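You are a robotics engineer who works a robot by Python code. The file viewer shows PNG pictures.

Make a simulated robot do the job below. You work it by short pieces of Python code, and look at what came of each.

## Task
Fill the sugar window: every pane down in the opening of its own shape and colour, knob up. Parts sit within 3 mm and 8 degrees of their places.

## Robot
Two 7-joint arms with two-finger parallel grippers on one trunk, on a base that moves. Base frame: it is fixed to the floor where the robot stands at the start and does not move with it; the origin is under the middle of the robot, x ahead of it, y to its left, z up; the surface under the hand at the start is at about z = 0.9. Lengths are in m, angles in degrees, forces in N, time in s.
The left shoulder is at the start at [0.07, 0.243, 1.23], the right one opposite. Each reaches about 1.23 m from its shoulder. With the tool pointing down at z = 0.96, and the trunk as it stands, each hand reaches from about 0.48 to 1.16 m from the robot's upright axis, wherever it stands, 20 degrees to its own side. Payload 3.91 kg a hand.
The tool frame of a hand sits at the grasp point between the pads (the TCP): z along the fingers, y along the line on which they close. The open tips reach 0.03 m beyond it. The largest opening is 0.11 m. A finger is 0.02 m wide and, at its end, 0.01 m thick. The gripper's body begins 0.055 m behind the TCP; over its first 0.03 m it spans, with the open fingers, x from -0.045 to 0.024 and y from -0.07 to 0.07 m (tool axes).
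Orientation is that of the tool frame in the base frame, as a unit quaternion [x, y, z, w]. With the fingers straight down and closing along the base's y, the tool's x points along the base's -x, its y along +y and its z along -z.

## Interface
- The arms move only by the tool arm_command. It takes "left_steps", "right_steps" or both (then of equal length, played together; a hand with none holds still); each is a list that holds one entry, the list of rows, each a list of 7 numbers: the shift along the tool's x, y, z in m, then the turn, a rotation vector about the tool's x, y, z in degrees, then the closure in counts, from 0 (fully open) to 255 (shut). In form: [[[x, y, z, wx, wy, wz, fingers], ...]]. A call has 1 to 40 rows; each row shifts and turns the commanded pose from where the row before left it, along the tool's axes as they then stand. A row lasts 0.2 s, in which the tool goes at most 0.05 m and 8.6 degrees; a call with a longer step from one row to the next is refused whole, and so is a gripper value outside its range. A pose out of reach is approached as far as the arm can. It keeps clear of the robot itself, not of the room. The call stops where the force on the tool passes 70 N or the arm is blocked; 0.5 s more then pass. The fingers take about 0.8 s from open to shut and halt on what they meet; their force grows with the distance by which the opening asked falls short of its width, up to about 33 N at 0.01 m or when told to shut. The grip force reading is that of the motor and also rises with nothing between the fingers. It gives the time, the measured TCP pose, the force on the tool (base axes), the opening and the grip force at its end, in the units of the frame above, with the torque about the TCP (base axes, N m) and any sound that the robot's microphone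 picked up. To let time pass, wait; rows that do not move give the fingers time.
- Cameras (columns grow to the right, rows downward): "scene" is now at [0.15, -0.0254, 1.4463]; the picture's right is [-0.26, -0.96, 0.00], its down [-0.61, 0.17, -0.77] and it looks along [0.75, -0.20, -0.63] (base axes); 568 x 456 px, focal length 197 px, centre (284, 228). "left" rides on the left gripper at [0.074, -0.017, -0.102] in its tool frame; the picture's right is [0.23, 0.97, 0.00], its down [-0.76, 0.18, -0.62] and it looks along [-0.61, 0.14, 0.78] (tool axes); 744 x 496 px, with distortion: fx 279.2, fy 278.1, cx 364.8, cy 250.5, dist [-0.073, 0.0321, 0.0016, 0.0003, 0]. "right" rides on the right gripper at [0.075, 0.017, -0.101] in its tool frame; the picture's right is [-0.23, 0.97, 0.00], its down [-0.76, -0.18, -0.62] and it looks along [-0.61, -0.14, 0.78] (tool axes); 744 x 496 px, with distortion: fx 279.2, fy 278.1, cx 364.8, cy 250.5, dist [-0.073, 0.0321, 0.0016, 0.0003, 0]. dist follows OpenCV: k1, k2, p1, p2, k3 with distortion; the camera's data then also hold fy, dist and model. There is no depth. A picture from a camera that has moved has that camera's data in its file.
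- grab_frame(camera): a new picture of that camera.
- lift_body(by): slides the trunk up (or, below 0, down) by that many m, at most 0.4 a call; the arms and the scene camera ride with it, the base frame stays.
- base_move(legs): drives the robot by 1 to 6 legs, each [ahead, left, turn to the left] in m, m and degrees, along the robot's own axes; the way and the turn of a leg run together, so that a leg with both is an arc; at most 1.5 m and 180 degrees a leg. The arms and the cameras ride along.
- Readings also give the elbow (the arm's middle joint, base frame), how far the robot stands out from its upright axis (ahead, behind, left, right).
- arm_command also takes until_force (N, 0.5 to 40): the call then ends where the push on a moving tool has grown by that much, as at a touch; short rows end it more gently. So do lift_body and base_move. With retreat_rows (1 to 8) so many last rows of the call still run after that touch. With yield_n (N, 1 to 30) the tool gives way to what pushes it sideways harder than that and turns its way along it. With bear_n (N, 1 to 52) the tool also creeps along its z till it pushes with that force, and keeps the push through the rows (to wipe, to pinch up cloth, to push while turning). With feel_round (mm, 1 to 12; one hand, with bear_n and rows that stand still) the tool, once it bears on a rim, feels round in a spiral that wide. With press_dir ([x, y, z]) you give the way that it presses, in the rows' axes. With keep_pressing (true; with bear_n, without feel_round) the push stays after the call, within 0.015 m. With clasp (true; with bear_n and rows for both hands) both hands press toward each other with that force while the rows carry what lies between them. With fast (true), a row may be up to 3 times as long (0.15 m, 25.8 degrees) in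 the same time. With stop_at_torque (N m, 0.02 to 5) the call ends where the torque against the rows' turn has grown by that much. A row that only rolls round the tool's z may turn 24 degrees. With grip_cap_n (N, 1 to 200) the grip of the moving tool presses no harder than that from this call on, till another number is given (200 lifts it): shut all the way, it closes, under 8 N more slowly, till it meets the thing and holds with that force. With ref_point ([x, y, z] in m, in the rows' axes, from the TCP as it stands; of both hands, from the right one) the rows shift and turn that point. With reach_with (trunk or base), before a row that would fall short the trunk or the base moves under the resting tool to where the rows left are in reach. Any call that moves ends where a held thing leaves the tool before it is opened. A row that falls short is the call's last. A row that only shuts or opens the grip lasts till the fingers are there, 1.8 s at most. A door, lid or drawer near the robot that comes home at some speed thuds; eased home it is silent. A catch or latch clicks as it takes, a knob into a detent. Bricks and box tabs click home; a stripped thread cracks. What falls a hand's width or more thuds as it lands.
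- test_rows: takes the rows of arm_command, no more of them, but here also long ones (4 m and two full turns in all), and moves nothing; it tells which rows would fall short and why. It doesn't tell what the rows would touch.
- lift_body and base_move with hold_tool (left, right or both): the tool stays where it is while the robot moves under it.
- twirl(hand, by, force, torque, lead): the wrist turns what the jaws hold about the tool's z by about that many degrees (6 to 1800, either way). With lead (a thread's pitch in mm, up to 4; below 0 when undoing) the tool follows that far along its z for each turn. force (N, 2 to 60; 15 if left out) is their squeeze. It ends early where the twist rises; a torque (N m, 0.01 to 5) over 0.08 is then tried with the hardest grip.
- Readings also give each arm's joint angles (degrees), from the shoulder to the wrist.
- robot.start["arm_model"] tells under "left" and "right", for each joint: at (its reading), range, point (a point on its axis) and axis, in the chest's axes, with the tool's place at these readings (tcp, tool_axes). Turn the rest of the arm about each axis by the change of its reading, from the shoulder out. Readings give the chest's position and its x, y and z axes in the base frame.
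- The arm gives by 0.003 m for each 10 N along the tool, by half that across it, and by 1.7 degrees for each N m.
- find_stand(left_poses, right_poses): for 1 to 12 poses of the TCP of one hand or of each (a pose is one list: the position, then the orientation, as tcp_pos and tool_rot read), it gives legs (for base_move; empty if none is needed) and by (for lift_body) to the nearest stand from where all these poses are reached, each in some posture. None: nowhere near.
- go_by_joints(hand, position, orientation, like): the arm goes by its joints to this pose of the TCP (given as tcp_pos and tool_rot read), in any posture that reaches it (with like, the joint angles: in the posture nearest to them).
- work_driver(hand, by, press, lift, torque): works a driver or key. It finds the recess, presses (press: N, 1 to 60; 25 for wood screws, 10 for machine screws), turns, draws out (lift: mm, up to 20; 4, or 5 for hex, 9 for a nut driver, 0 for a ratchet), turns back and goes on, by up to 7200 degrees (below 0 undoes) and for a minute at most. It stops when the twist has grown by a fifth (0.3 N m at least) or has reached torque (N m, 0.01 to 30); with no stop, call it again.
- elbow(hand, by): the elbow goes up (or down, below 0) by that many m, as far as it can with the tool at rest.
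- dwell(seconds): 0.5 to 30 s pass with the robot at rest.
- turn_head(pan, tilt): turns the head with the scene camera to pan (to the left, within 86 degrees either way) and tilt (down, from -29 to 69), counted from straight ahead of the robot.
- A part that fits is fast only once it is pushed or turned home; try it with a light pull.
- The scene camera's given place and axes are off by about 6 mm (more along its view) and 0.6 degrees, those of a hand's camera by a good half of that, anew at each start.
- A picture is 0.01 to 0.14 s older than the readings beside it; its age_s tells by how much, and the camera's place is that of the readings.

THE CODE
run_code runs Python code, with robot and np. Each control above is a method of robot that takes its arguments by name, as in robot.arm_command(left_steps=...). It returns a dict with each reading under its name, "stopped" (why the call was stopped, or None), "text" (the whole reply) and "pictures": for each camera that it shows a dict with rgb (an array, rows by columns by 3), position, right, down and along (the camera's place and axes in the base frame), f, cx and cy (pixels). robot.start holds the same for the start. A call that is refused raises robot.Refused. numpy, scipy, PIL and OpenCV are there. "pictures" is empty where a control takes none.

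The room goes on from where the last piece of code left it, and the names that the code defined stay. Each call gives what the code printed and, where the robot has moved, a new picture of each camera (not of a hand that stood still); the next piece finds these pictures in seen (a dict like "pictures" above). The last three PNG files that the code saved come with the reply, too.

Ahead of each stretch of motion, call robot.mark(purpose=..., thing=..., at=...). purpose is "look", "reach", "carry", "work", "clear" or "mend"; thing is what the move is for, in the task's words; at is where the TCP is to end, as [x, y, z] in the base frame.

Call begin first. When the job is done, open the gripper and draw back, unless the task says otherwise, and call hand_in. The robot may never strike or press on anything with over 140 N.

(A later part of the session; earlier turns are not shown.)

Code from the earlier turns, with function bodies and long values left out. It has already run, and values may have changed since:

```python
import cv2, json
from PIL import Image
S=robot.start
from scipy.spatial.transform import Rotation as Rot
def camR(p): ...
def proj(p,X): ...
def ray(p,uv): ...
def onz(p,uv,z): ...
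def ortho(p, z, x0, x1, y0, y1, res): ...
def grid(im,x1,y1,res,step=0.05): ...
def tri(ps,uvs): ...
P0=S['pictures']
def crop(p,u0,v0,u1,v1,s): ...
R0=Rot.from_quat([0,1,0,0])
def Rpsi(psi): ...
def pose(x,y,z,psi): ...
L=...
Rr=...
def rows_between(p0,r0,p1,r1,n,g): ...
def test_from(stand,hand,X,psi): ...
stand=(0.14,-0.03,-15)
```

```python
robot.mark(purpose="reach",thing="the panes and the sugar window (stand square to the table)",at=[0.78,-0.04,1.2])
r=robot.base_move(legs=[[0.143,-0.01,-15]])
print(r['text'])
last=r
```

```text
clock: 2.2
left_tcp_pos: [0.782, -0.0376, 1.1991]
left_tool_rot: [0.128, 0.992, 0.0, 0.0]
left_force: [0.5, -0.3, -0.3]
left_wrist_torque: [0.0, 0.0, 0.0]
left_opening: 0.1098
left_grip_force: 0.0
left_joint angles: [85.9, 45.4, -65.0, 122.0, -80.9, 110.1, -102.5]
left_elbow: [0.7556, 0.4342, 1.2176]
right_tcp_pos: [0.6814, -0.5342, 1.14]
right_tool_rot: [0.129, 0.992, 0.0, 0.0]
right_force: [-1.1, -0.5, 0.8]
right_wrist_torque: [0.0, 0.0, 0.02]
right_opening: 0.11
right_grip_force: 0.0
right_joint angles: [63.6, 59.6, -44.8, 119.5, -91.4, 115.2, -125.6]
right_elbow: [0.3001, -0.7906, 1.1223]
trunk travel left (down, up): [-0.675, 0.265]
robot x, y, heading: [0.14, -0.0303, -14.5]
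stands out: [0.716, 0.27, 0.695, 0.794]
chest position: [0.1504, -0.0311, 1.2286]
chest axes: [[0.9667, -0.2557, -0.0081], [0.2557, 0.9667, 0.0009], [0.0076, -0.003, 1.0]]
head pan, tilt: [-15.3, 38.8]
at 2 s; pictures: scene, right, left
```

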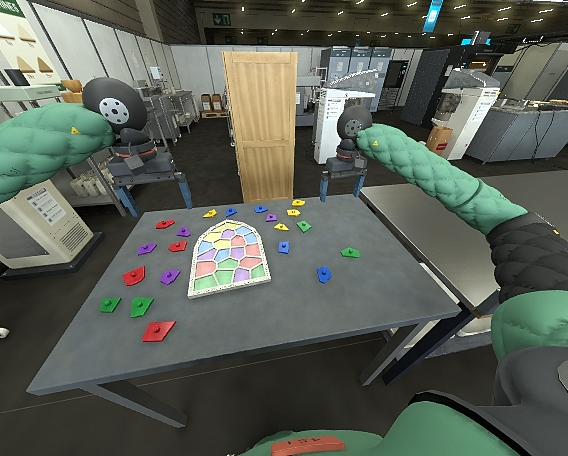

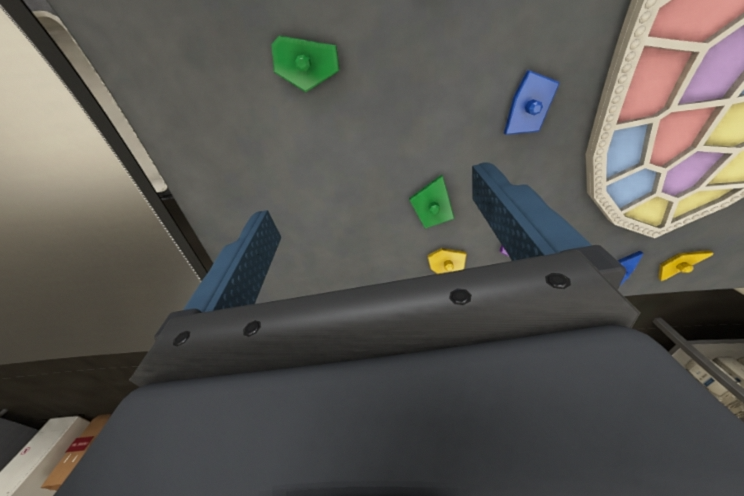

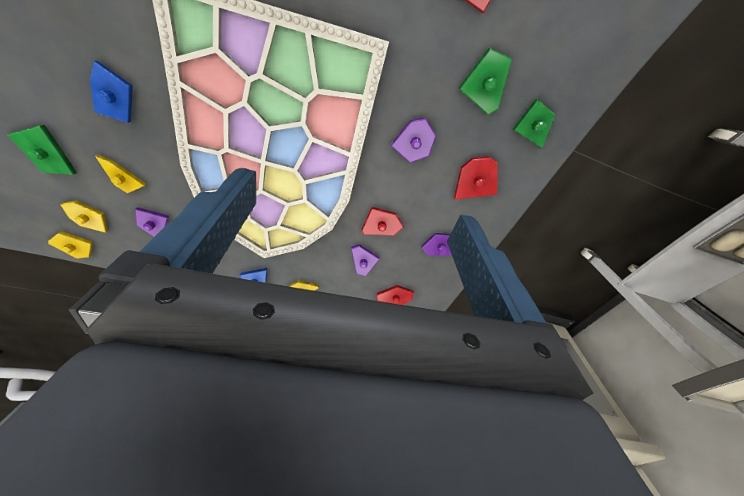

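```python
import pickle
VIEWS=[]
def addview(hand,pic,rd,tag):
    v=dict(pic); v['hand']=hand; v['tag']=tag
    v['tp']=np.array(rd[hand+'_tcp_pos'],float); v['tq']=np.array(rd[hand+'_tool_rot'],float); v['open']=rd[hand+'_opening']
    VIEWS.append(v); return v
addview('left',P0['left'],S,'start');addview('right',P0['right'],S,'start')
P1={k:dict(v) for k,v in seen.items()}
addview('left',P1['left'],last,'drive');addview('right',P1['right'],last,'drive')
for v in VIEWS:
    Rt=Rot.from_quat(v['tq']); print(v['hand'],v['tq'],Rt.inv().apply(v['position']-v['tp']),Rt.inv().apply(camR(v)).ravel())
print(repr(last['left_tcp_pos']),repr(last['left_tool_rot']),repr(P1['left']['right']))
Image.fromarray(grid(ortho(P1['left'],0.913,0.62,1.07,-0.34,0.02,0.0004),1.07,0.02,0.0004)).save('a.png')
Image.fromarray(grid(ortho(P1['right'],0.913,0.62,1.07,-0.34,0.02,0.0004),1.07,0.02,0.0004)).save('b.png')
Image.fromarray(grid(ortho(P1['left'],0.905,0.6,1.2,-0.65,0.25,0.0006),1.2,0.25,0.0006)).save('c.png')
```

```text
left [ 0.     1.     0.001 -0.001] [ 0.0741 -0.0166 -0.1017] [ 0.2285  0.9735  0.001  -0.7612  0.1792 -0.6234 -0.6071  0.1416  0.782 ]
right [ 0.     1.     0.    -0.001] [ 0.0745  0.0162 -0.102 ] [-0.2256  0.9743 -0.0021 -0.7606 -0.1774 -0.6246 -0.6089 -0.1393  0.781 ]
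left [0.128 0.992 0.    0.   ] [ 0.0742 -0.0177 -0.1026] [ 0.2258  0.9742 -0.0015 -0.7616  0.1755 -0.6238 -0.6075  0.1419  0.7815]
right [0.129 0.992 0.    0.   ] [ 0.0767  0.0169 -0.1012] [-0.2273  0.9738 -0.0001 -0.7622 -0.178  -0.6226 -0.6062 -0.1415  0.7826]
[0.782, -0.0376, 1.1991] [0.128, 0.992, 0.0, 0.0] array([0.0289, 0.9996, 0.0015])
at 2 s; pictures: a.png, b.png, c.png
```

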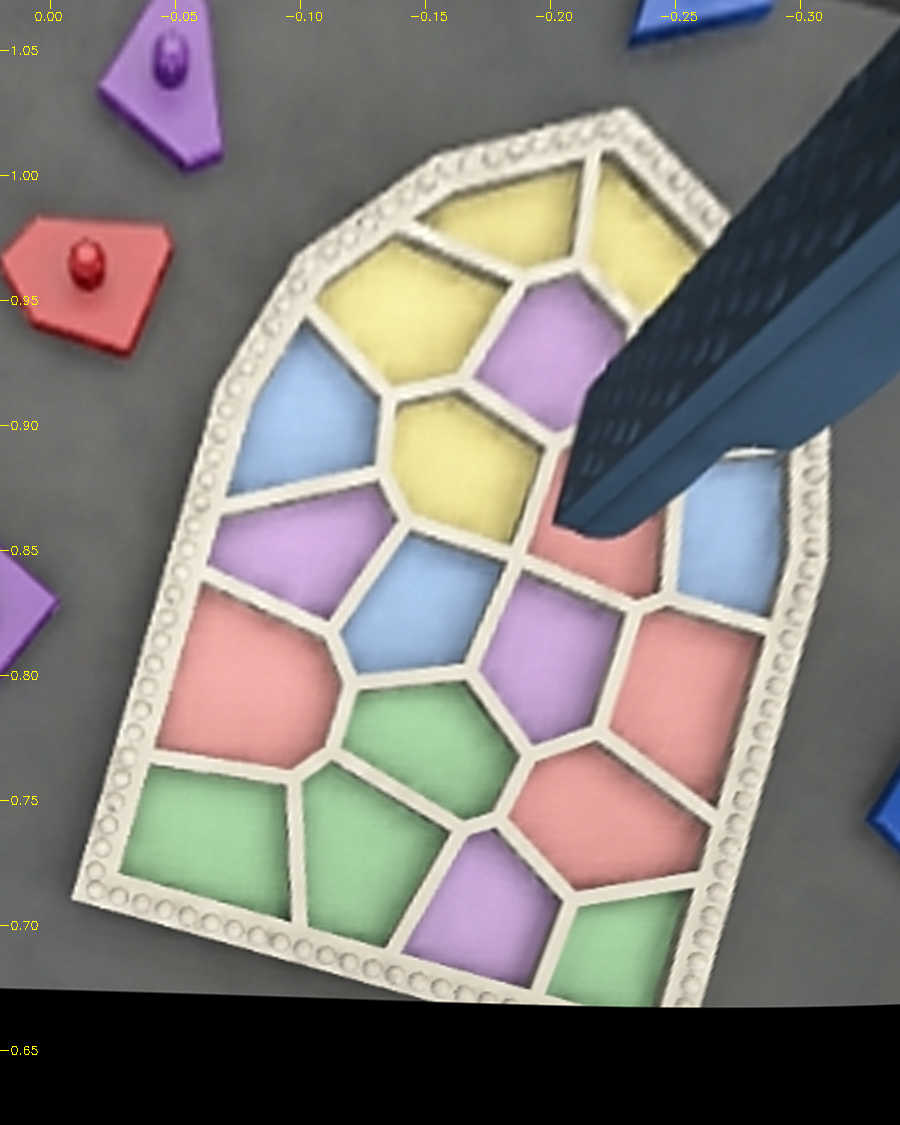

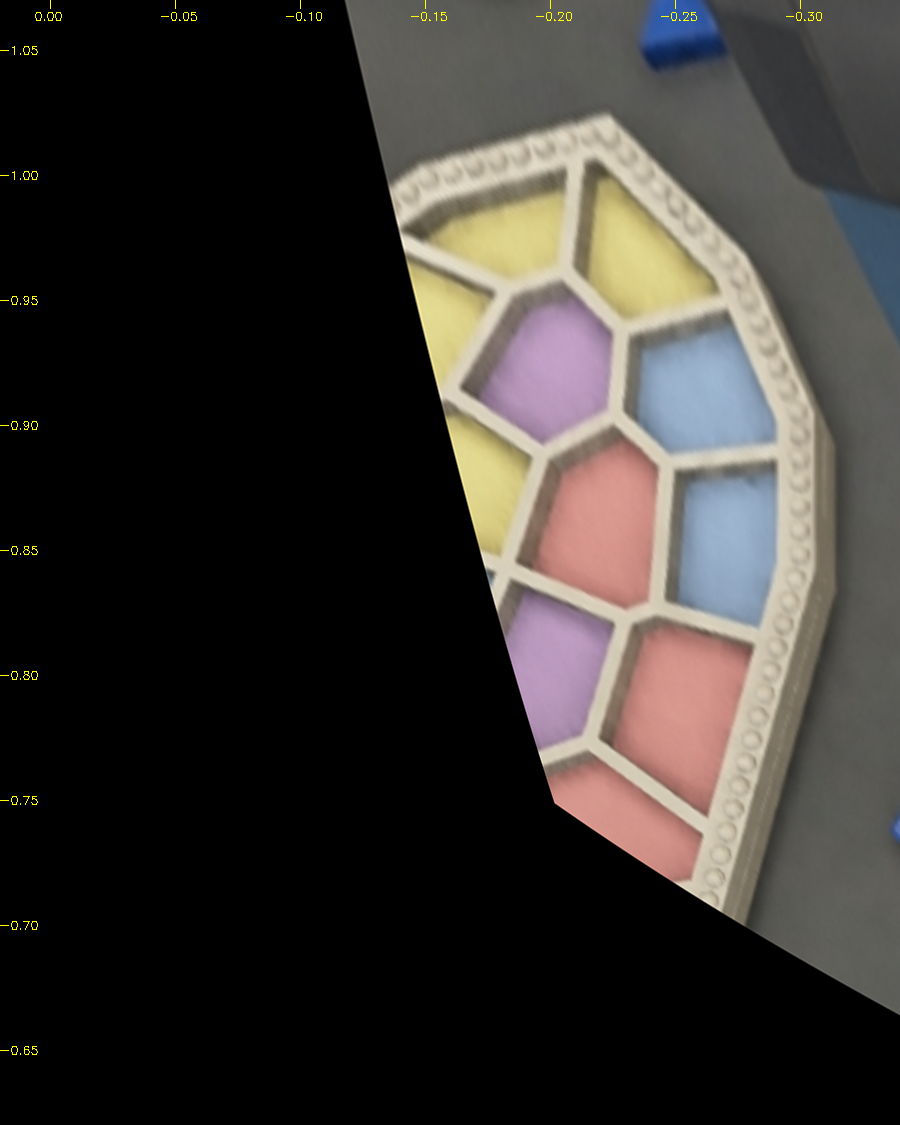

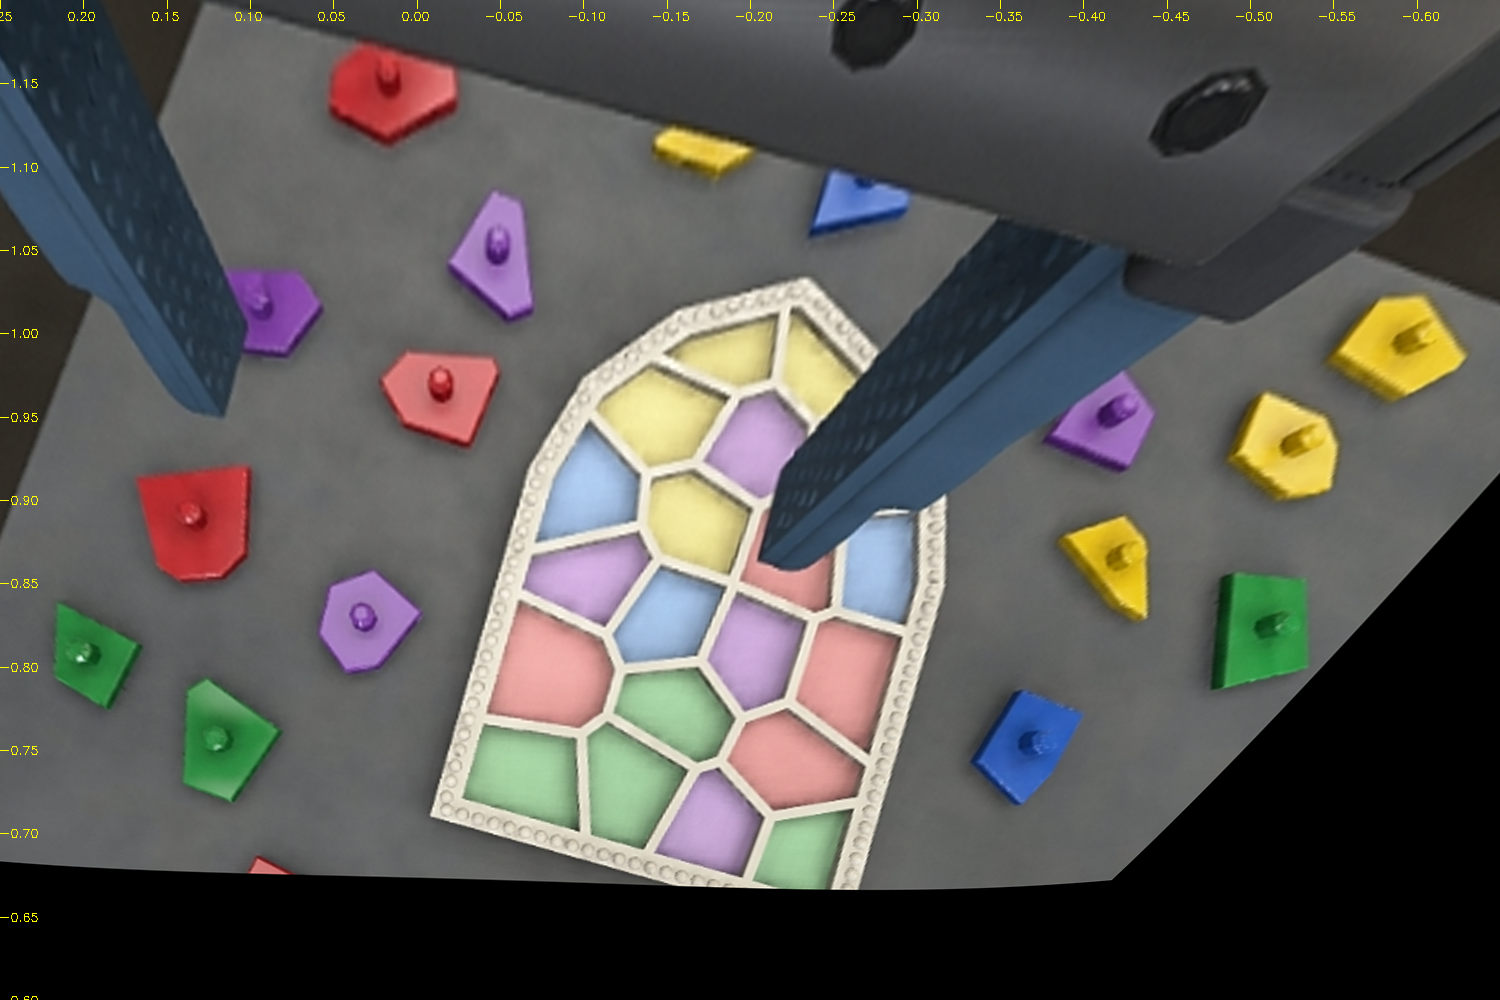

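```python
for h in ['left','right','left']:
    g=robot.grab_frame(camera=h)
    print(g['text'] if h=='right' else '')
    p=g['pictures'][h]
    print(list(g.keys()))
    print(p['position'],P1[h]['position'],p['right'],P1[h]['right'],p['down'],P1[h]['down'])
    print(np.abs(p['rgb'].astype(int)-P1[h]['rgb']).mean())
```

```text
['stopped', 'text', 'taken', 'pictures']
[ 0.7057 -0.0359  1.3017] [ 0.7057 -0.0359  1.3017] [0.0289 0.9996 0.0015] [0.0289 0.9996 0.0015] [ 0.7812 -0.0236  0.6238] [ 0.7812 -0.0236  0.6238]
3.9676037330905305
taken
['stopped', 'text', 'taken', 'pictures']
[ 0.6116 -0.4983  1.2412] [ 0.6116 -0.4983  1.2412] [0.4688 0.8833 0.0001] [0.4688 0.8833 0.0001] [ 0.6913 -0.367   0.6226] [ 0.6913 -0.367   0.6226]
5.994132269626546

['stopped', 'text', 'taken', 'pictures']
[ 0.7057 -0.0359  1.3017] [ 0.7057 -0.0359  1.3017] [0.0289 0.9996 0.0015] [0.0289 0.9996 0.0015] [ 0.7812 -0.0236  0.6238] [ 0.7812 -0.0236  0.6238]
2.5955475343970402
at 2 s; pictures: none, as the robot has not moved
```

```python
from scipy.ndimage import map_coordinates, gaussian_filter1d
NPX=dict(A=(111,877),B=(299,927),C=(393,953),D=(536,994),E=(657,1027),F=(700,879),G=(717,817),H=(772,628),I=(790,560),J=(792,455),K=(792,415),L=(738,300),M=(724,270),N=(613,148),O=(595,153),P=(445,190),Q=(400,227),R=(320,280),S=(305,308),T=(243,400),U=(217,507),V=(198,573),W=(146,755),
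a=(293,777),b=(331,753),c=(350,684),d=(333,630),e=(405,523),f=(381,475),g=(388,394),h=(462,383),i=(517,279),j=(578,265),k=(634,328),l=(627,408),m=(553,444),n=(519,556),x=(517,560),o=(471,672),p=(529,752),q=(598,734),r=(634,608),s=(668,598),t=(675,462),u=(495,819),v=(461,826),w=(567,898))
NN=list(NPX); NI={n:i for i,n in enumerate(NN)}
NODE0=np.array([[1.07-r*0.0004,0.02-c*0.0004] for c,r in NPX.values()])
CELLS=dict(G1='ABaW',G2='BCvba',P1='CDwuv',G3='DEFw',R1='WabcdV',G4='bvupoc',R2='uwFGqp',P2='VdefU',B1='dcoxe',P3='opqrx',R3='qGHsr',B3='UfgST',Y1='fenmhg',R4='nrstlm',B2='sHIJt',Y2='SghiQR',P4='hmlkji',B4='ltJKLk',Y3='QijOP',Y4='jkLMNO')
def area(P): return 0.5*np.sum(P[:,0]*np.roll(P[:,1],-1)-P[:,1]*np.roll(P[:,0],-1))
def centroid(P):
    c=P[:,0]*np.roll(P[:,1],-1)-P[:,1]*np.roll(P[:,0],-1)
    return ((P+np.roll(P,-1,0))*c[:,None]).sum(0)/(3*c.sum())
CI={}
for k,s in CELLS.items():
    idx=[NI[ch] for ch in s]
    if area(NODE0[idx])<0: idx=idx[::-1]
    CI[k]=idx
def inset(P,w):
    # convex CCW polygon, clip by the shifted half planes
    Q=[np.array(q) for q in P]
    for a,b in zip(P,np.roll(P,-1,0)):
        t=(b-a)/np.linalg.norm(b-a); n=np.array([-t[1],t[0]]); out=[]
        for i in range(len(Q)):
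            p,q=Q[i],Q[(i+1)%len(Q)]; dp=(p-a)@n-w; dq=(q-a)@n-w
            if dp>=0: out.append(p)
            if (dp>=0)!=(dq>=0): out.append(p+(q-p)*dp/(dp-dq))
        Q=out
    return np.array(Q)
M=dict(node=NODE0.copy(),zr=0.913,w=0.0025,he={'left':np.zeros(6),'right':np.zeros(6)},odo=np.zeros(3))
def corr(v,he=None,dv=None,odo=None):
    # view with corrected camera pose
    he=M['he'][v['hand']] if he is None else he
    dv=v.get('dv',np.zeros(6)) if dv is None else dv
    C=Rot.from_matrix(camR(v).T).as_matrix(); d=he+dv
    pos=v['position']+C@d[:3]; C=C@Rot.from_rotvec(d[3:]).as_matrix()
    if v['tag']=='start':
        o=M['odo'] if odo is None else odo
        Z=Rot.from_euler('z',o[2]).as_matrix(); pos=Z@pos+[o[0],o[1],0]; C=Z@C
    q=dict(v); q['position']=pos; q['right'],q['down'],q['along']=C.T
    return q
def drawpoly(im,p,P,z,col,s=1,off=(0,0)):
    pts=[]
    for a,b in zip(P,np.roll(P,-1,0)):
        for t in np.linspace(0,1,6)[:-1]: pts.append(list(a+(b-a)*t)+[z])
    uv=(proj(p,np.array(pts))-off+0.5)*s-0.5
    if np.abs(uv).max()<5000: cv2.polylines(im,[np.round(uv*16).astype(np.int32)],True,col,1,cv2.LINE_AA,4)
def showframe(v,name,box=None,s=3):
    p=corr(v)
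    if box is None:
        uv=proj(p,np.c_[M['node'],np.full(len(NN),M['zr'])]); box=[int(max(0,uv[:,0].min()-15)),int(max(0,uv[:,1].min()-15)),int(min(744,uv[:,0].max()+15)),int(min(340,uv[:,1].max()+15))]
    im=np.array(crop(v,*box,s))
    for k,idx in CI.items(): drawpoly(im,p,inset(M['node'][idx],M['w']),M['zr'],(255,0,0),s,box[:2])
    Image.fromarray(im).save(name)
def avgpic(h,n=4):
    ps=[robot.grab_frame(camera=h)['pictures'][h] for _ in range(n)]
    p=dict(ps[-1]); p['rgb']=np.mean([q['rgb'].astype(np.float32) for q in ps],0).round().astype(np.uint8)
    return p
for i,h in [(2,'left'),(3,'right')]: VIEWS[i]['rgb']=avgpic(h)['rgb']
showframe(VIEWS[2],'a.png',s=4);showframe(VIEWS[1],'b.png',s=4);showframe(VIEWS[0],'c.png',s=4)
```

```text
at 2 s; pictures: a.png, b.png, c.png
```

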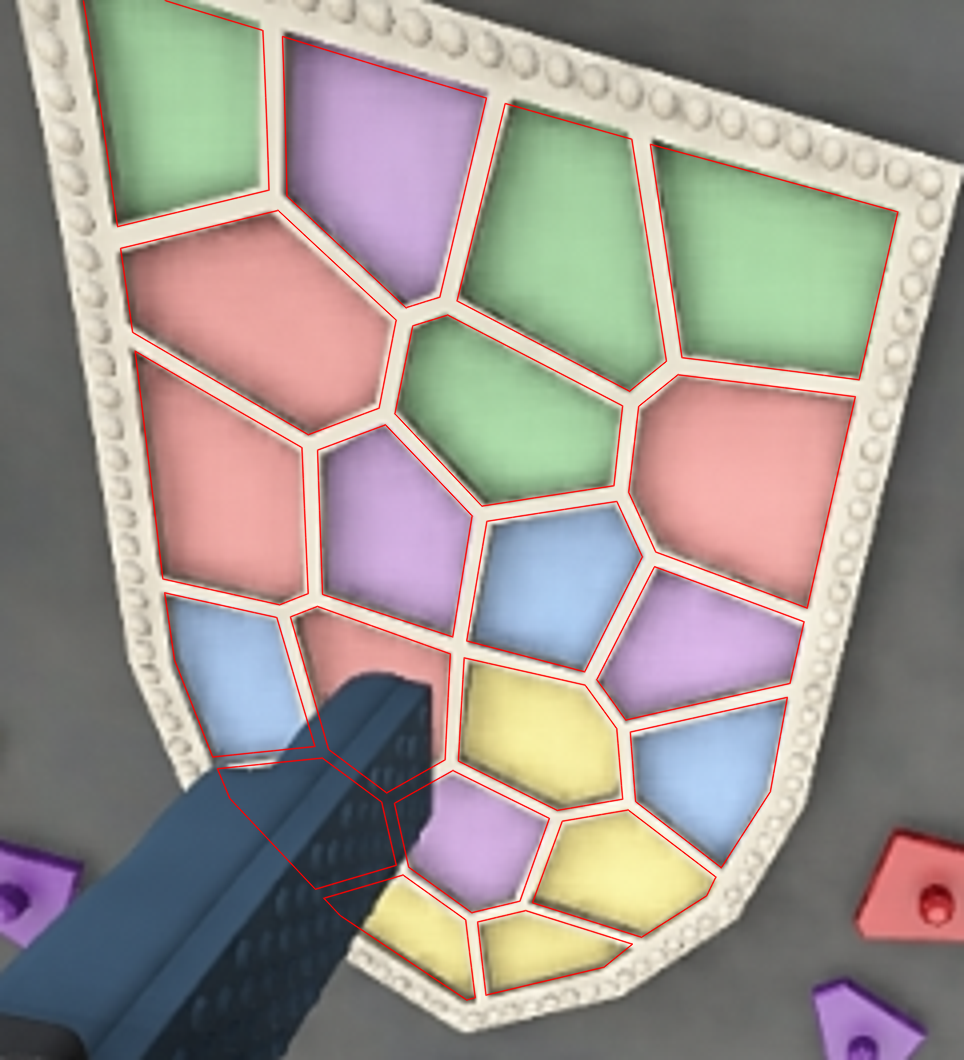

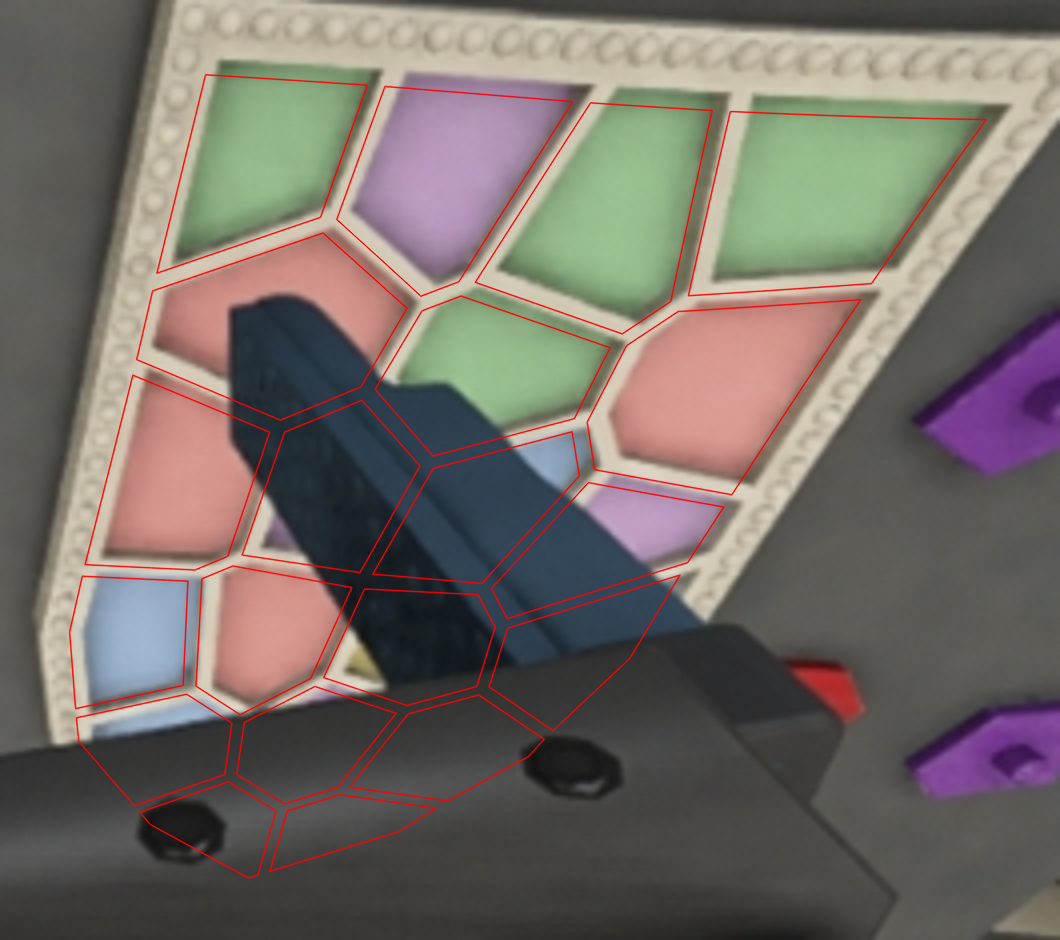

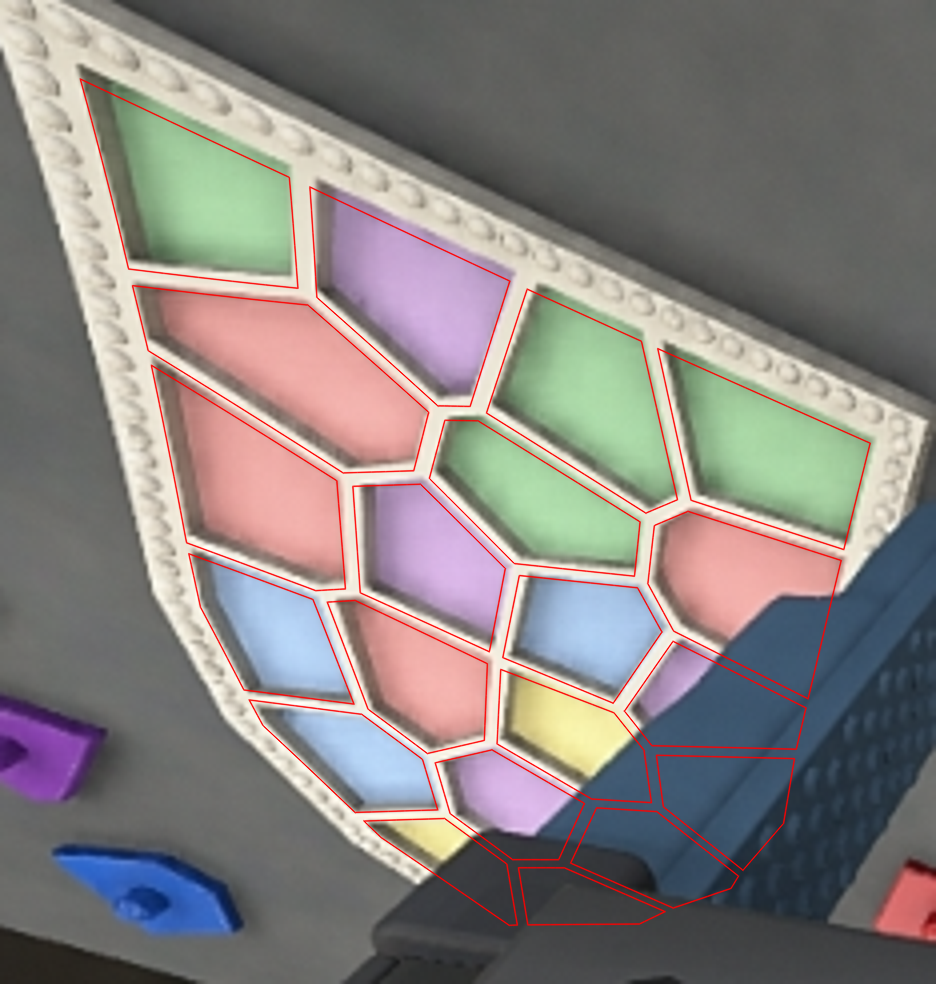

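```python
def mount_from(views):
    ts=[];Rs=[]
    for v in views:
        Rt=Rot.from_quat(v['tq']); ts.append(Rt.inv().apply(v['position']-v['tp'])); Rs.append((Rt.inv()*Rot.from_matrix(camR(v).T)).as_quat())
    return np.mean(ts,0),Rot.from_quat(Rs).mean()
MOUNT={'left':mount_from([VIEWS[0]]),'right':mount_from([VIEWS[1]])}
def toolcam(hand,v,corrected=True):
    t,Rm=MOUNT[hand]; C=Rm.as_matrix(); he=M['he'][hand]*(1 if corrected else 0)
    q={k:v[k] for k in ['f','fy','cx','cy','dist','rgb']}
    q['position']=t+C@he[:3]; q['right'],q['down'],q['along']=(C@Rot.from_rotvec(he[3:]).as_matrix()).T
    return q
BODY={'left':[(60,310),(98,272),(118,248),(165,252),(170,262),(520,312),(556,320),(598,392),(744,496),(0,496),(0,400)],
      'right':[(125,380),(168,308),(185,306),(580,243),(600,241),(628,268),(642,316),(744,400),(744,496),(40,496)]}
def gmask(v,margin=3):
    m=np.zeros((496,744),np.uint8); q=toolcam(v['hand'],v)
    cv2.fillPoly(m,[np.array(BODY[v['hand']],np.int32)],1)
    o=v['open']/2
    for s in (1,-1):
        for (z0,z1,t0,t1) in [(0.031,0.0,0.011,0.012),(0.012,-0.06,0.017,0.021)]:
            pts=[[x,s*(o+y),z] for x in (-0.0105,0.0105) for z,t in ((z0,t0),(z1,t1)) for y in (0,t)]
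            cv2.fillConvexPoly(m,cv2.convexHull(np.round(proj(q,np.array(pts))).astype(np.int32)),1)
    if margin: m=cv2.dilate(m,np.ones((2*margin+1,2*margin+1),np.uint8))
    return m
def cream(v): return v['rgb'].astype(np.float32).min(2)
def edge_list():
    return [(k,idx[i],idx[(i+1)%len(idx)]) for k,idx in CI.items() for i in range(len(idx))]
EDGES=edge_list()
def coarse(v,rng=8):
    p=corr(v); g=cv2.GaussianBlur(cream(v),(0,0),0.8); m=gmask(v)
    if 'pmask' in v: m=m|v['pmask']
    pts=np.array([M['node'][a]+(M['node'][b]-M['node'][a])*t for k,a,b in EDGES for t in np.linspace(0.1,0.9,6)])
    uv=proj(p,np.c_[pts,np.full(len(pts),M['zr'])]); ok=(uv[:,0]>10)&(uv[:,0]<733)&(uv[:,1]>10)&(uv[:,1]<480)
    uv=uv[ok]; uv=uv[m[uv[:,1].astype(int),uv[:,0].astype(int)]==0]
    if len(uv)<20: return np.zeros(2)
    best=max(((map_coordinates(g,[uv[:,1]+b,uv[:,0]+a],order=1).mean(),a,b) for a in np.arange(-rng,rng+.1,0.5) for b in np.arange(-rng,rng+.1,0.5)))
    return np.array(best[1:])
FILLED=set()
def detect(v,rng=2.0,shift=(0,0),step=0.003):
    p=corr(v); g=cream(v); m=gmask(v); obs=[]; rgb=v['rgb'].astype(np.float32)
    if 'pmask' in v: m=m|v['pmask']
    ss=np.arange(-rng-2,rng+2.01,0.25)
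    for ei,(k,a,b) in enumerate(EDGES):
        A,B=M['node'][a],M['node'][b]; Ln=np.linalg.norm(B-A)
        if Ln<0.009: continue
        t=(B-A)/Ln; n=np.array([-t[1],t[0]]); poly=inset(M['node'][CI[k]],M['w'])
        d=(poly-A)@n-M['w']; on=poly[np.abs(d)<1e-7]
        if len(on)<2: continue
        s0,s1=((on-A)@t).min()+0.0025,((on-A)@t).max()-0.0025
        if s1<s0: continue
        sl=np.linspace(s0,s1,max(1,int((s1-s0)/step)+1))
        X=np.c_[A+n*M['w']+sl[:,None]*t,np.full(len(sl),M['zr'])]
        if (((X-p['position'])@p['along'])/np.linalg.norm(X-p['position'],axis=1)).min()<0.5: continue
        uv=proj(p,X)+shift; tt=proj(p,X+np.r_[t,0]*1e-4)+shift-uv; tt/=np.linalg.norm(tt,axis=1)[:,None]
        ni=proj(p,X+np.r_[n,0]*1e-4)+shift-uv; nn=np.c_[-tt[:,1],tt[:,0]]; sc=(nn*ni).sum(1); nn*=np.sign(sc)[:,None]; ppm=np.abs(sc)/1e-4
        for j in range(len(sl)):
            u=uv[j]
            if not(6<u[0]<737 and 6<u[1]<489) or m[int(u[1]),int(u[0])] or ppm[j]*2*M['w']<2.2: continue
            prof=np.mean([map_coordinates(g,[u[1]+ss*nn[j,1]+o*tt[j,1],u[0]+ss*nn[j,0]+o*tt[j,0]],order=1) for o in (-1,0,1)],0)
            gr=-gaussian_filter1d(prof,2.0,order=1)*4
            lo,hi=8,len(ss)-8; i=lo+np.argmax(gr[lo:hi])
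            if i in(lo,hi-1) or gr[i]<12: continue
            if prof[max(0,i-7):i].max()<135: continue
            den=gr[i-1]-2*gr[i]+gr[i+1]; di=0.5*(gr[i-1]-gr[i+1])/den if den<0 else 0
            e=u+(ss[i]+di*0.25)*nn[j]
            obs.append((ei,e[0],e[1],ppm[j]))
    v['obs']=np.array(obs).reshape(-1,4)
    if len(obs):
        v['rays']=ray(v,v['obs'][:,1:3])@np.linalg.inv(camR(v))  # camera frame
    return len(obs)
EA=np.array([e[1] for e in EDGES]);EB=np.array([e[2] for e in EDGES])
def vres(v,node,zr,w,he,dv,odo,bias=0):
    p=corr(v,he,dv,odo); d=v['rays']@camR(p); X=p['position']+d*((zr-p['position'][2])/d[:,2])[:,None]
    ei=v['obs'][:,0].astype(int); A=node[EA[ei]];B=node[EB[ei]]; t=B-A; t/=np.linalg.norm(t,axis=1)[:,None]
    dist=(X[:,1]-A[:,1])*t[:,0]-(X[:,0]-A[:,0])*t[:,1]-w
    return dist*v['obs'][:,3]-bias
from scipy.sparse import lil_matrix
SIG_DV=np.r_[[0.0003]*3,[np.radians(0.06)]*3]
def BA(views=None,verbose=True):
    views=[v for v in (views or VIEWS) if len(v.get('obs',[]))>15]
    nN=len(NN)*2
    x0=np.r_[M['node'].ravel(),M['zr'],M['w'],M['he']['left'],M['he']['right'],M['odo'],M.get('bias',0)*1e-3,np.concatenate([v.get('dv',np.zeros(6)) for v in views])]
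    g0=nN+18
    def un(x): return x[:nN].reshape(-1,2),x[nN],x[nN+1],{'left':x[nN+2:nN+8],'right':x[nN+8:nN+14]},x[nN+14:nN+17],x[nN+17]*1e3
    sh=np.r_[[0.003]*3,[np.radians(0.35)]*3]
    def fv(x,i):
        node,zr,w,he,odo,bias=un(x); v=views[i]
        return vres(v,node,zr,w,he[v['hand']],x[g0+6*i:g0+6*i+6],odo,bias)/0.45
    def prior(x):
        node,zr,w,he,odo,bias=un(x)
        return np.r_[((node-node.mean(0))-(NODE0-NODE0.mean(0))).ravel()/0.004,he['left']/sh,he['right']/sh,odo/[0.003,0.003,0.005],bias/0.5,(x[g0:].reshape(-1,6)/SIG_DV).ravel(),EXTRA(he,zr)]
    x=x0.copy();eps=1e-6
    for it in range(6):
        H=np.zeros((len(x),len(x)));b=np.zeros(len(x))
        for i,v in enumerate(views):
            r0=fv(x,i); ei=v['obs'][:,0].astype(int); nodes=np.unique(np.r_[EA[ei],EB[ei]])
            cols=list(np.c_[2*nodes,2*nodes+1].ravel())+list(range(nN,g0))+list(range(g0+6*i,g0+6*i+6))
            J=np.zeros((len(r0),len(cols)))
            for c,j in enumerate(cols):
                y=x.copy();y[j]+=eps;J[:,c]=(fv(y,i)-r0)/eps
            wt=1/(1+(r0/1.2)**2)
            H[np.ix_(cols,cols)]+=J.T@(J*wt[:,None]); b[cols]+=J.T@(r0*wt)
        r0=prior(x);J=np.zeros((len(r0),len(x)))
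        for j in range(len(x)):
            y=x.copy();y[j]+=eps;J[:,j]=(prior(y)-r0)/eps
        H+=J.T@J;b+=J.T@r0
        dx=-np.linalg.solve(H,b);x+=dx
        if np.abs(dx).max()<1e-5: break
    node,zr,w,he,odo,bias=un(x); M.update(node=node.copy(),zr=zr,w=w,he={k:a.copy() for k,a in he.items()},odo=odo.copy(),bias=bias)
    sd=np.sqrt(np.diag(np.linalg.inv(H)))
    for i,v in enumerate(views): v['dv']=x[g0+6*i:g0+6*i+6].copy()
    if verbose:
        print('zr %.4f +-%.4f w %.5f bias %.2f'%(zr,sd[nN],w,bias),'odo',odo,'node sd',np.median(sd[:nN]).round(5))
        for h,o in (('left',2),('right',8)): print(h,'he mm',(he[h][:3]*1e3).round(2),'deg',np.degrees(he[h][3:]).round(2),'sd',(sd[nN+o:nN+o+3]*1e3).round(2),np.degrees(sd[nN+o+3:nN+o+6]).round(2))
        for i,v in list(enumerate(views))[-8:]:
            r=fv(x,i)*0.45; print('  ',v['hand'],v['tag'],len(r),'mad px %.2f'%(1.48*np.median(np.abs(r))),(v['dv'][:3]*1e3).round(2),np.degrees(v['dv'][3:]).round(2))
def EXTRA(he,zr): return np.zeros(0)
for v in VIEWS:
    sft=coarse(v); print(sft,detect(v,2.5,sft))
BA()
for it in range(2):
    for v in VIEWS: detect(v,1.5)
    BA()
showframe(VIEWS[3],'a.png',s=4);showframe(VIEWS[1],'b.png',s=4)
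ims=[]
for v in VIEWS[2:4]:
    im=v['rgb'].copy(); m=gmask(v,0); im[m>0]=(im[m>0]*0.7+np.array([70,0,0])).astype(np.uint8); ims.append(im)
Image.fromarray(np.hstack(ims)).save('c.png')
```

```text
[ 0.5 -1. ] 755
[ 4.5 -2. ] 549
[0.  0.5] 1041
[ 4.5 -3. ] 438
zr 0.9165 +-0.0026 w 0.00302 bias 0.04 odo [ 0.0015 -0.0011 -0.0025] node sd 0.00233
left he mm [-0.75 -2.47  0.24] deg [ 0.01 -0.04 -0.14] sd [2.35 2.23 2.18] [0.09 0.13 0.15]
right he mm [ 1.01  2.   -0.73] deg [ 0.43 -0.31  0.19] sd [2.3  2.21 2.19] [0.09 0.13 0.15]
   left start 755 mad px 0.09 [-0.08  0.34  0.03] [-0.07  0.   -0.06]
   right start 549 mad px 0.09 [-0.06 -0.2  -0.18] [ 0.05  0.02 -0.03]
   left drive 1041 mad px 0.08 [ 0.07 -0.36 -0.02] [ 0.07 -0.01  0.06]
   right drive 438 mad px 0.10 [0.07 0.22 0.18] [-0.04 -0.03  0.04]
zr 0.9166 +-0.0026 w 0.00302 bias 0.04 odo [ 0.0015 -0.001  -0.0028] node sd 0.00233
left he mm [-0.84 -2.56  0.07] deg [-0.03 -0.03 -0.15] sd [2.35 2.23 2.17] [0.08 0.13 0.14]
right he mm [ 1.19  2.06 -0.59] deg [ 0.42 -0.3   0.19] sd [2.3  2.21 2.18] [0.08 0.13 0.15]
   left start 856 mad px 0.09 [-0.08  0.37  0.03] [-0.07  0.01 -0.07]
   right start 539 mad px 0.09 [-0.07 -0.19 -0.23] [ 0.05  0.02 -0.03]
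   left drive 1038 mad px 0.09 [ 0.07 -0.39 -0.03] [ 0.07 -0.01  0.06]
   right drive 527 mad px 0.11 [0.08 0.21 0.23] [-0.04 -0.03  0.04]
zr 0.9166 +-0.0026 w 0.00302 bias 0.04 odo [ 0.0015 -0.001  -0.0028] node sd 0.00233
left he mm [-0.84 -2.56  0.06] deg [-0.03 -0.03 -0.15] sd [2.35 2.23 2.17] [0.08 0.13 0.14]
right he mm [ 1.2   2.06 -0.59] deg [ 0.42 -0.3   0.19] sd [2.3  2.21 2.18] [0.08 0.13 0.15]
   left start 865 mad px 0.09 [-0.08  0.37  0.03] [-0.07  0.01 -0.07]
   right start 539 mad px 0.09 [-0.07 -0.19 -0.23] [ 0.05  0.02 -0.03]
   left drive 1042 mad px 0.09 [ 0.07 -0.39 -0.03] [ 0.07 -0.01  0.06]
   right drive 529 mad px 0.10 [0.08 0.21 0.23] [-0.04 -0.03  0.04]
at 2 s; pictures: a.png, b.png, c.png
```

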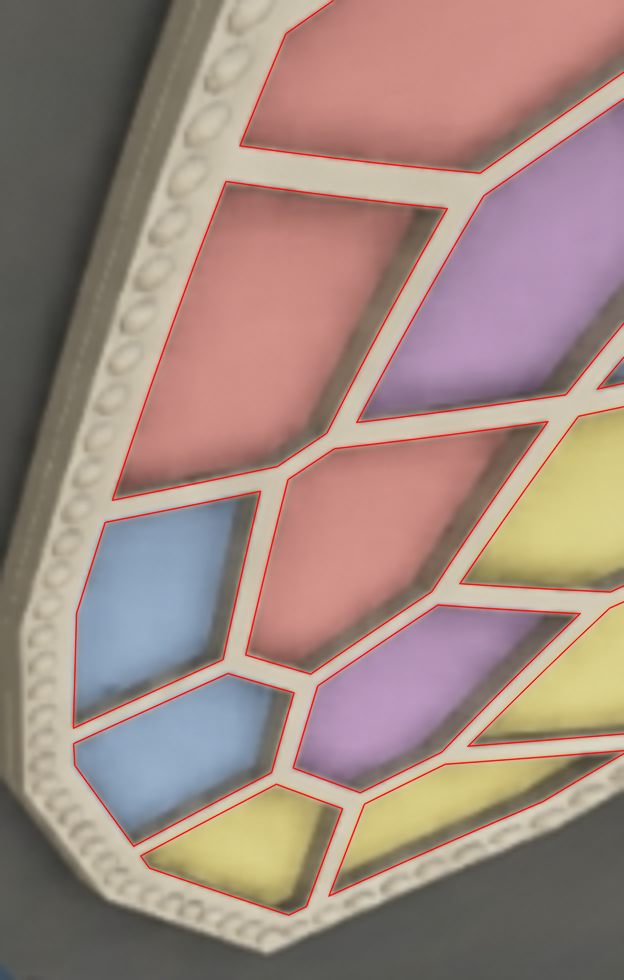

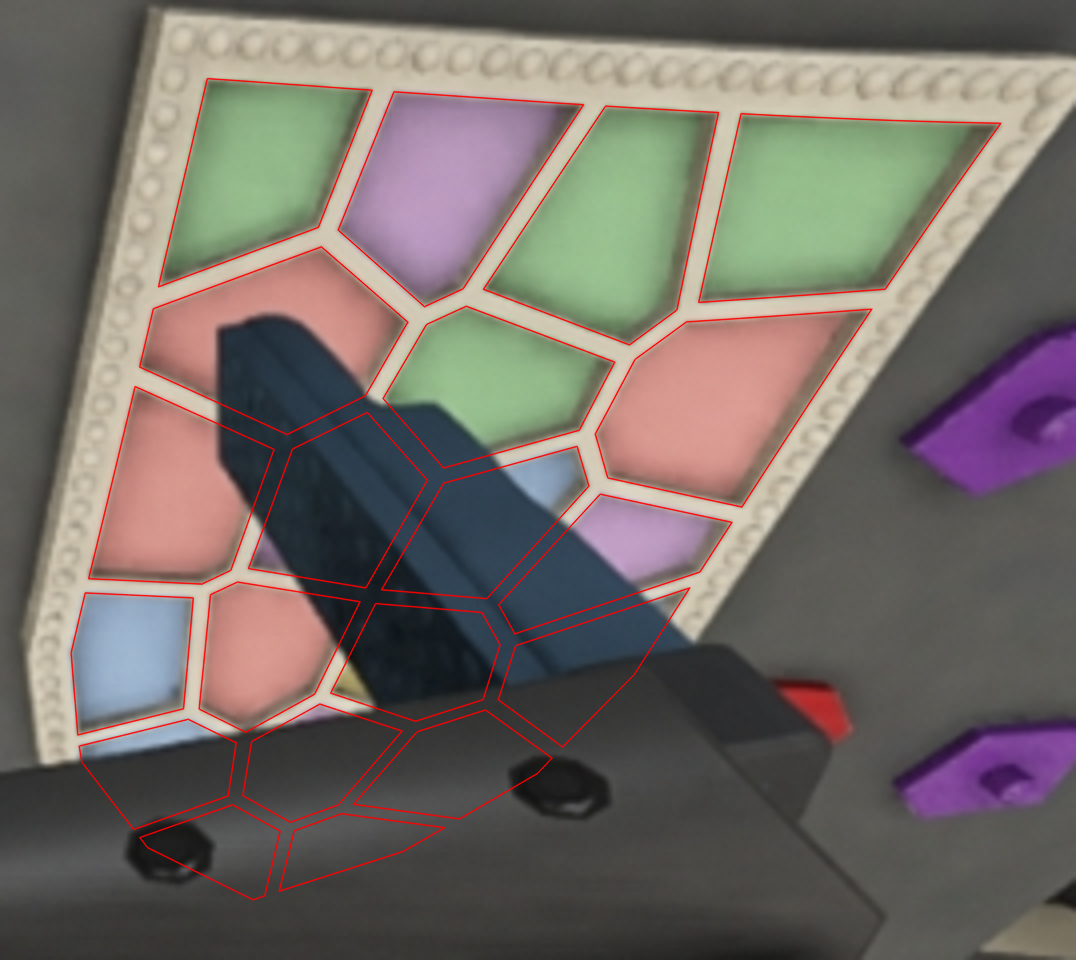

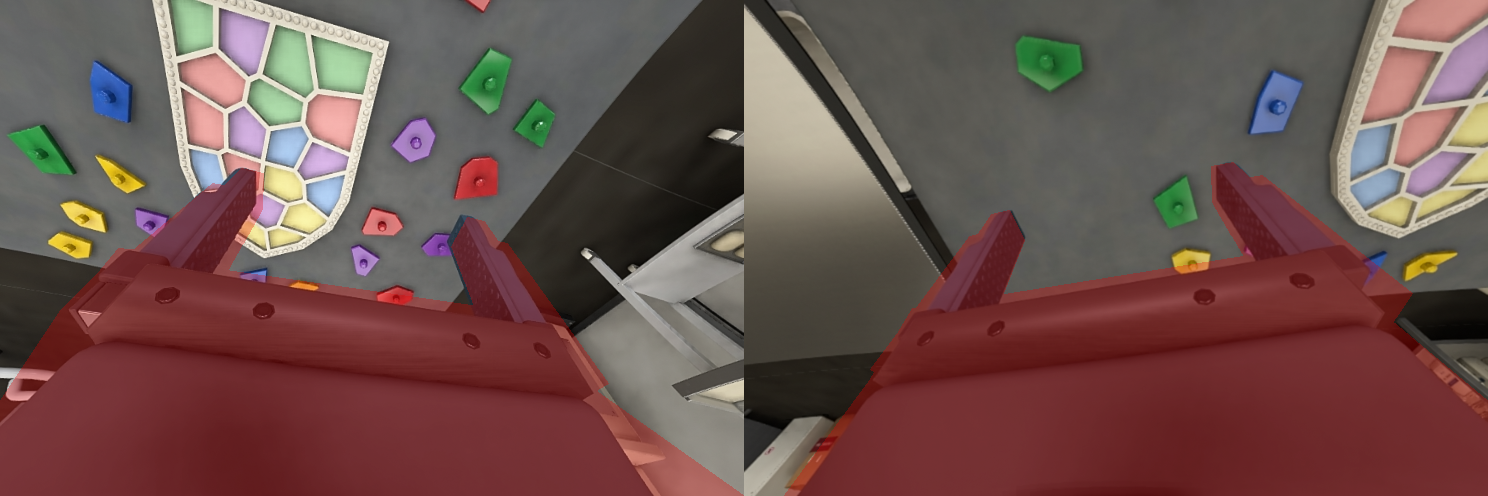

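```python
def fingerview(v,boxes,s=8):
    q=toolcam(v['hand'],v); o=v['open']/2; out=[]
    for box in boxes:
        im=np.array(crop(v,*box,s)); im=np.clip((im/255.)**0.6*255,0,255).astype(np.uint8)
        for sg in (1,-1):
            for pts in ([[-0.01,sg*o,0.0],[-0.01,sg*o,0.03],[0.01,sg*o,0.03],[0.01,sg*o,0.0]],):
                uv=(proj(q,np.array(pts))-box[:2]+0.5)*s-0.5
                cv2.polylines(im,[np.round(uv*16).astype(np.int32)],False,(255,0,0),1,cv2.LINE_AA,4)
        out.append(im)
    return np.hstack(out)
Image.fromarray(fingerview(VIEWS[2],[(190,155,280,255),(430,200,520,300)])).save('a.png')
Image.fromarray(fingerview(VIEWS[3],[(210,195,300,295),(455,150,545,250)])).save('b.png')
```

```text
at 2 s; pictures: a.png, b.png
```

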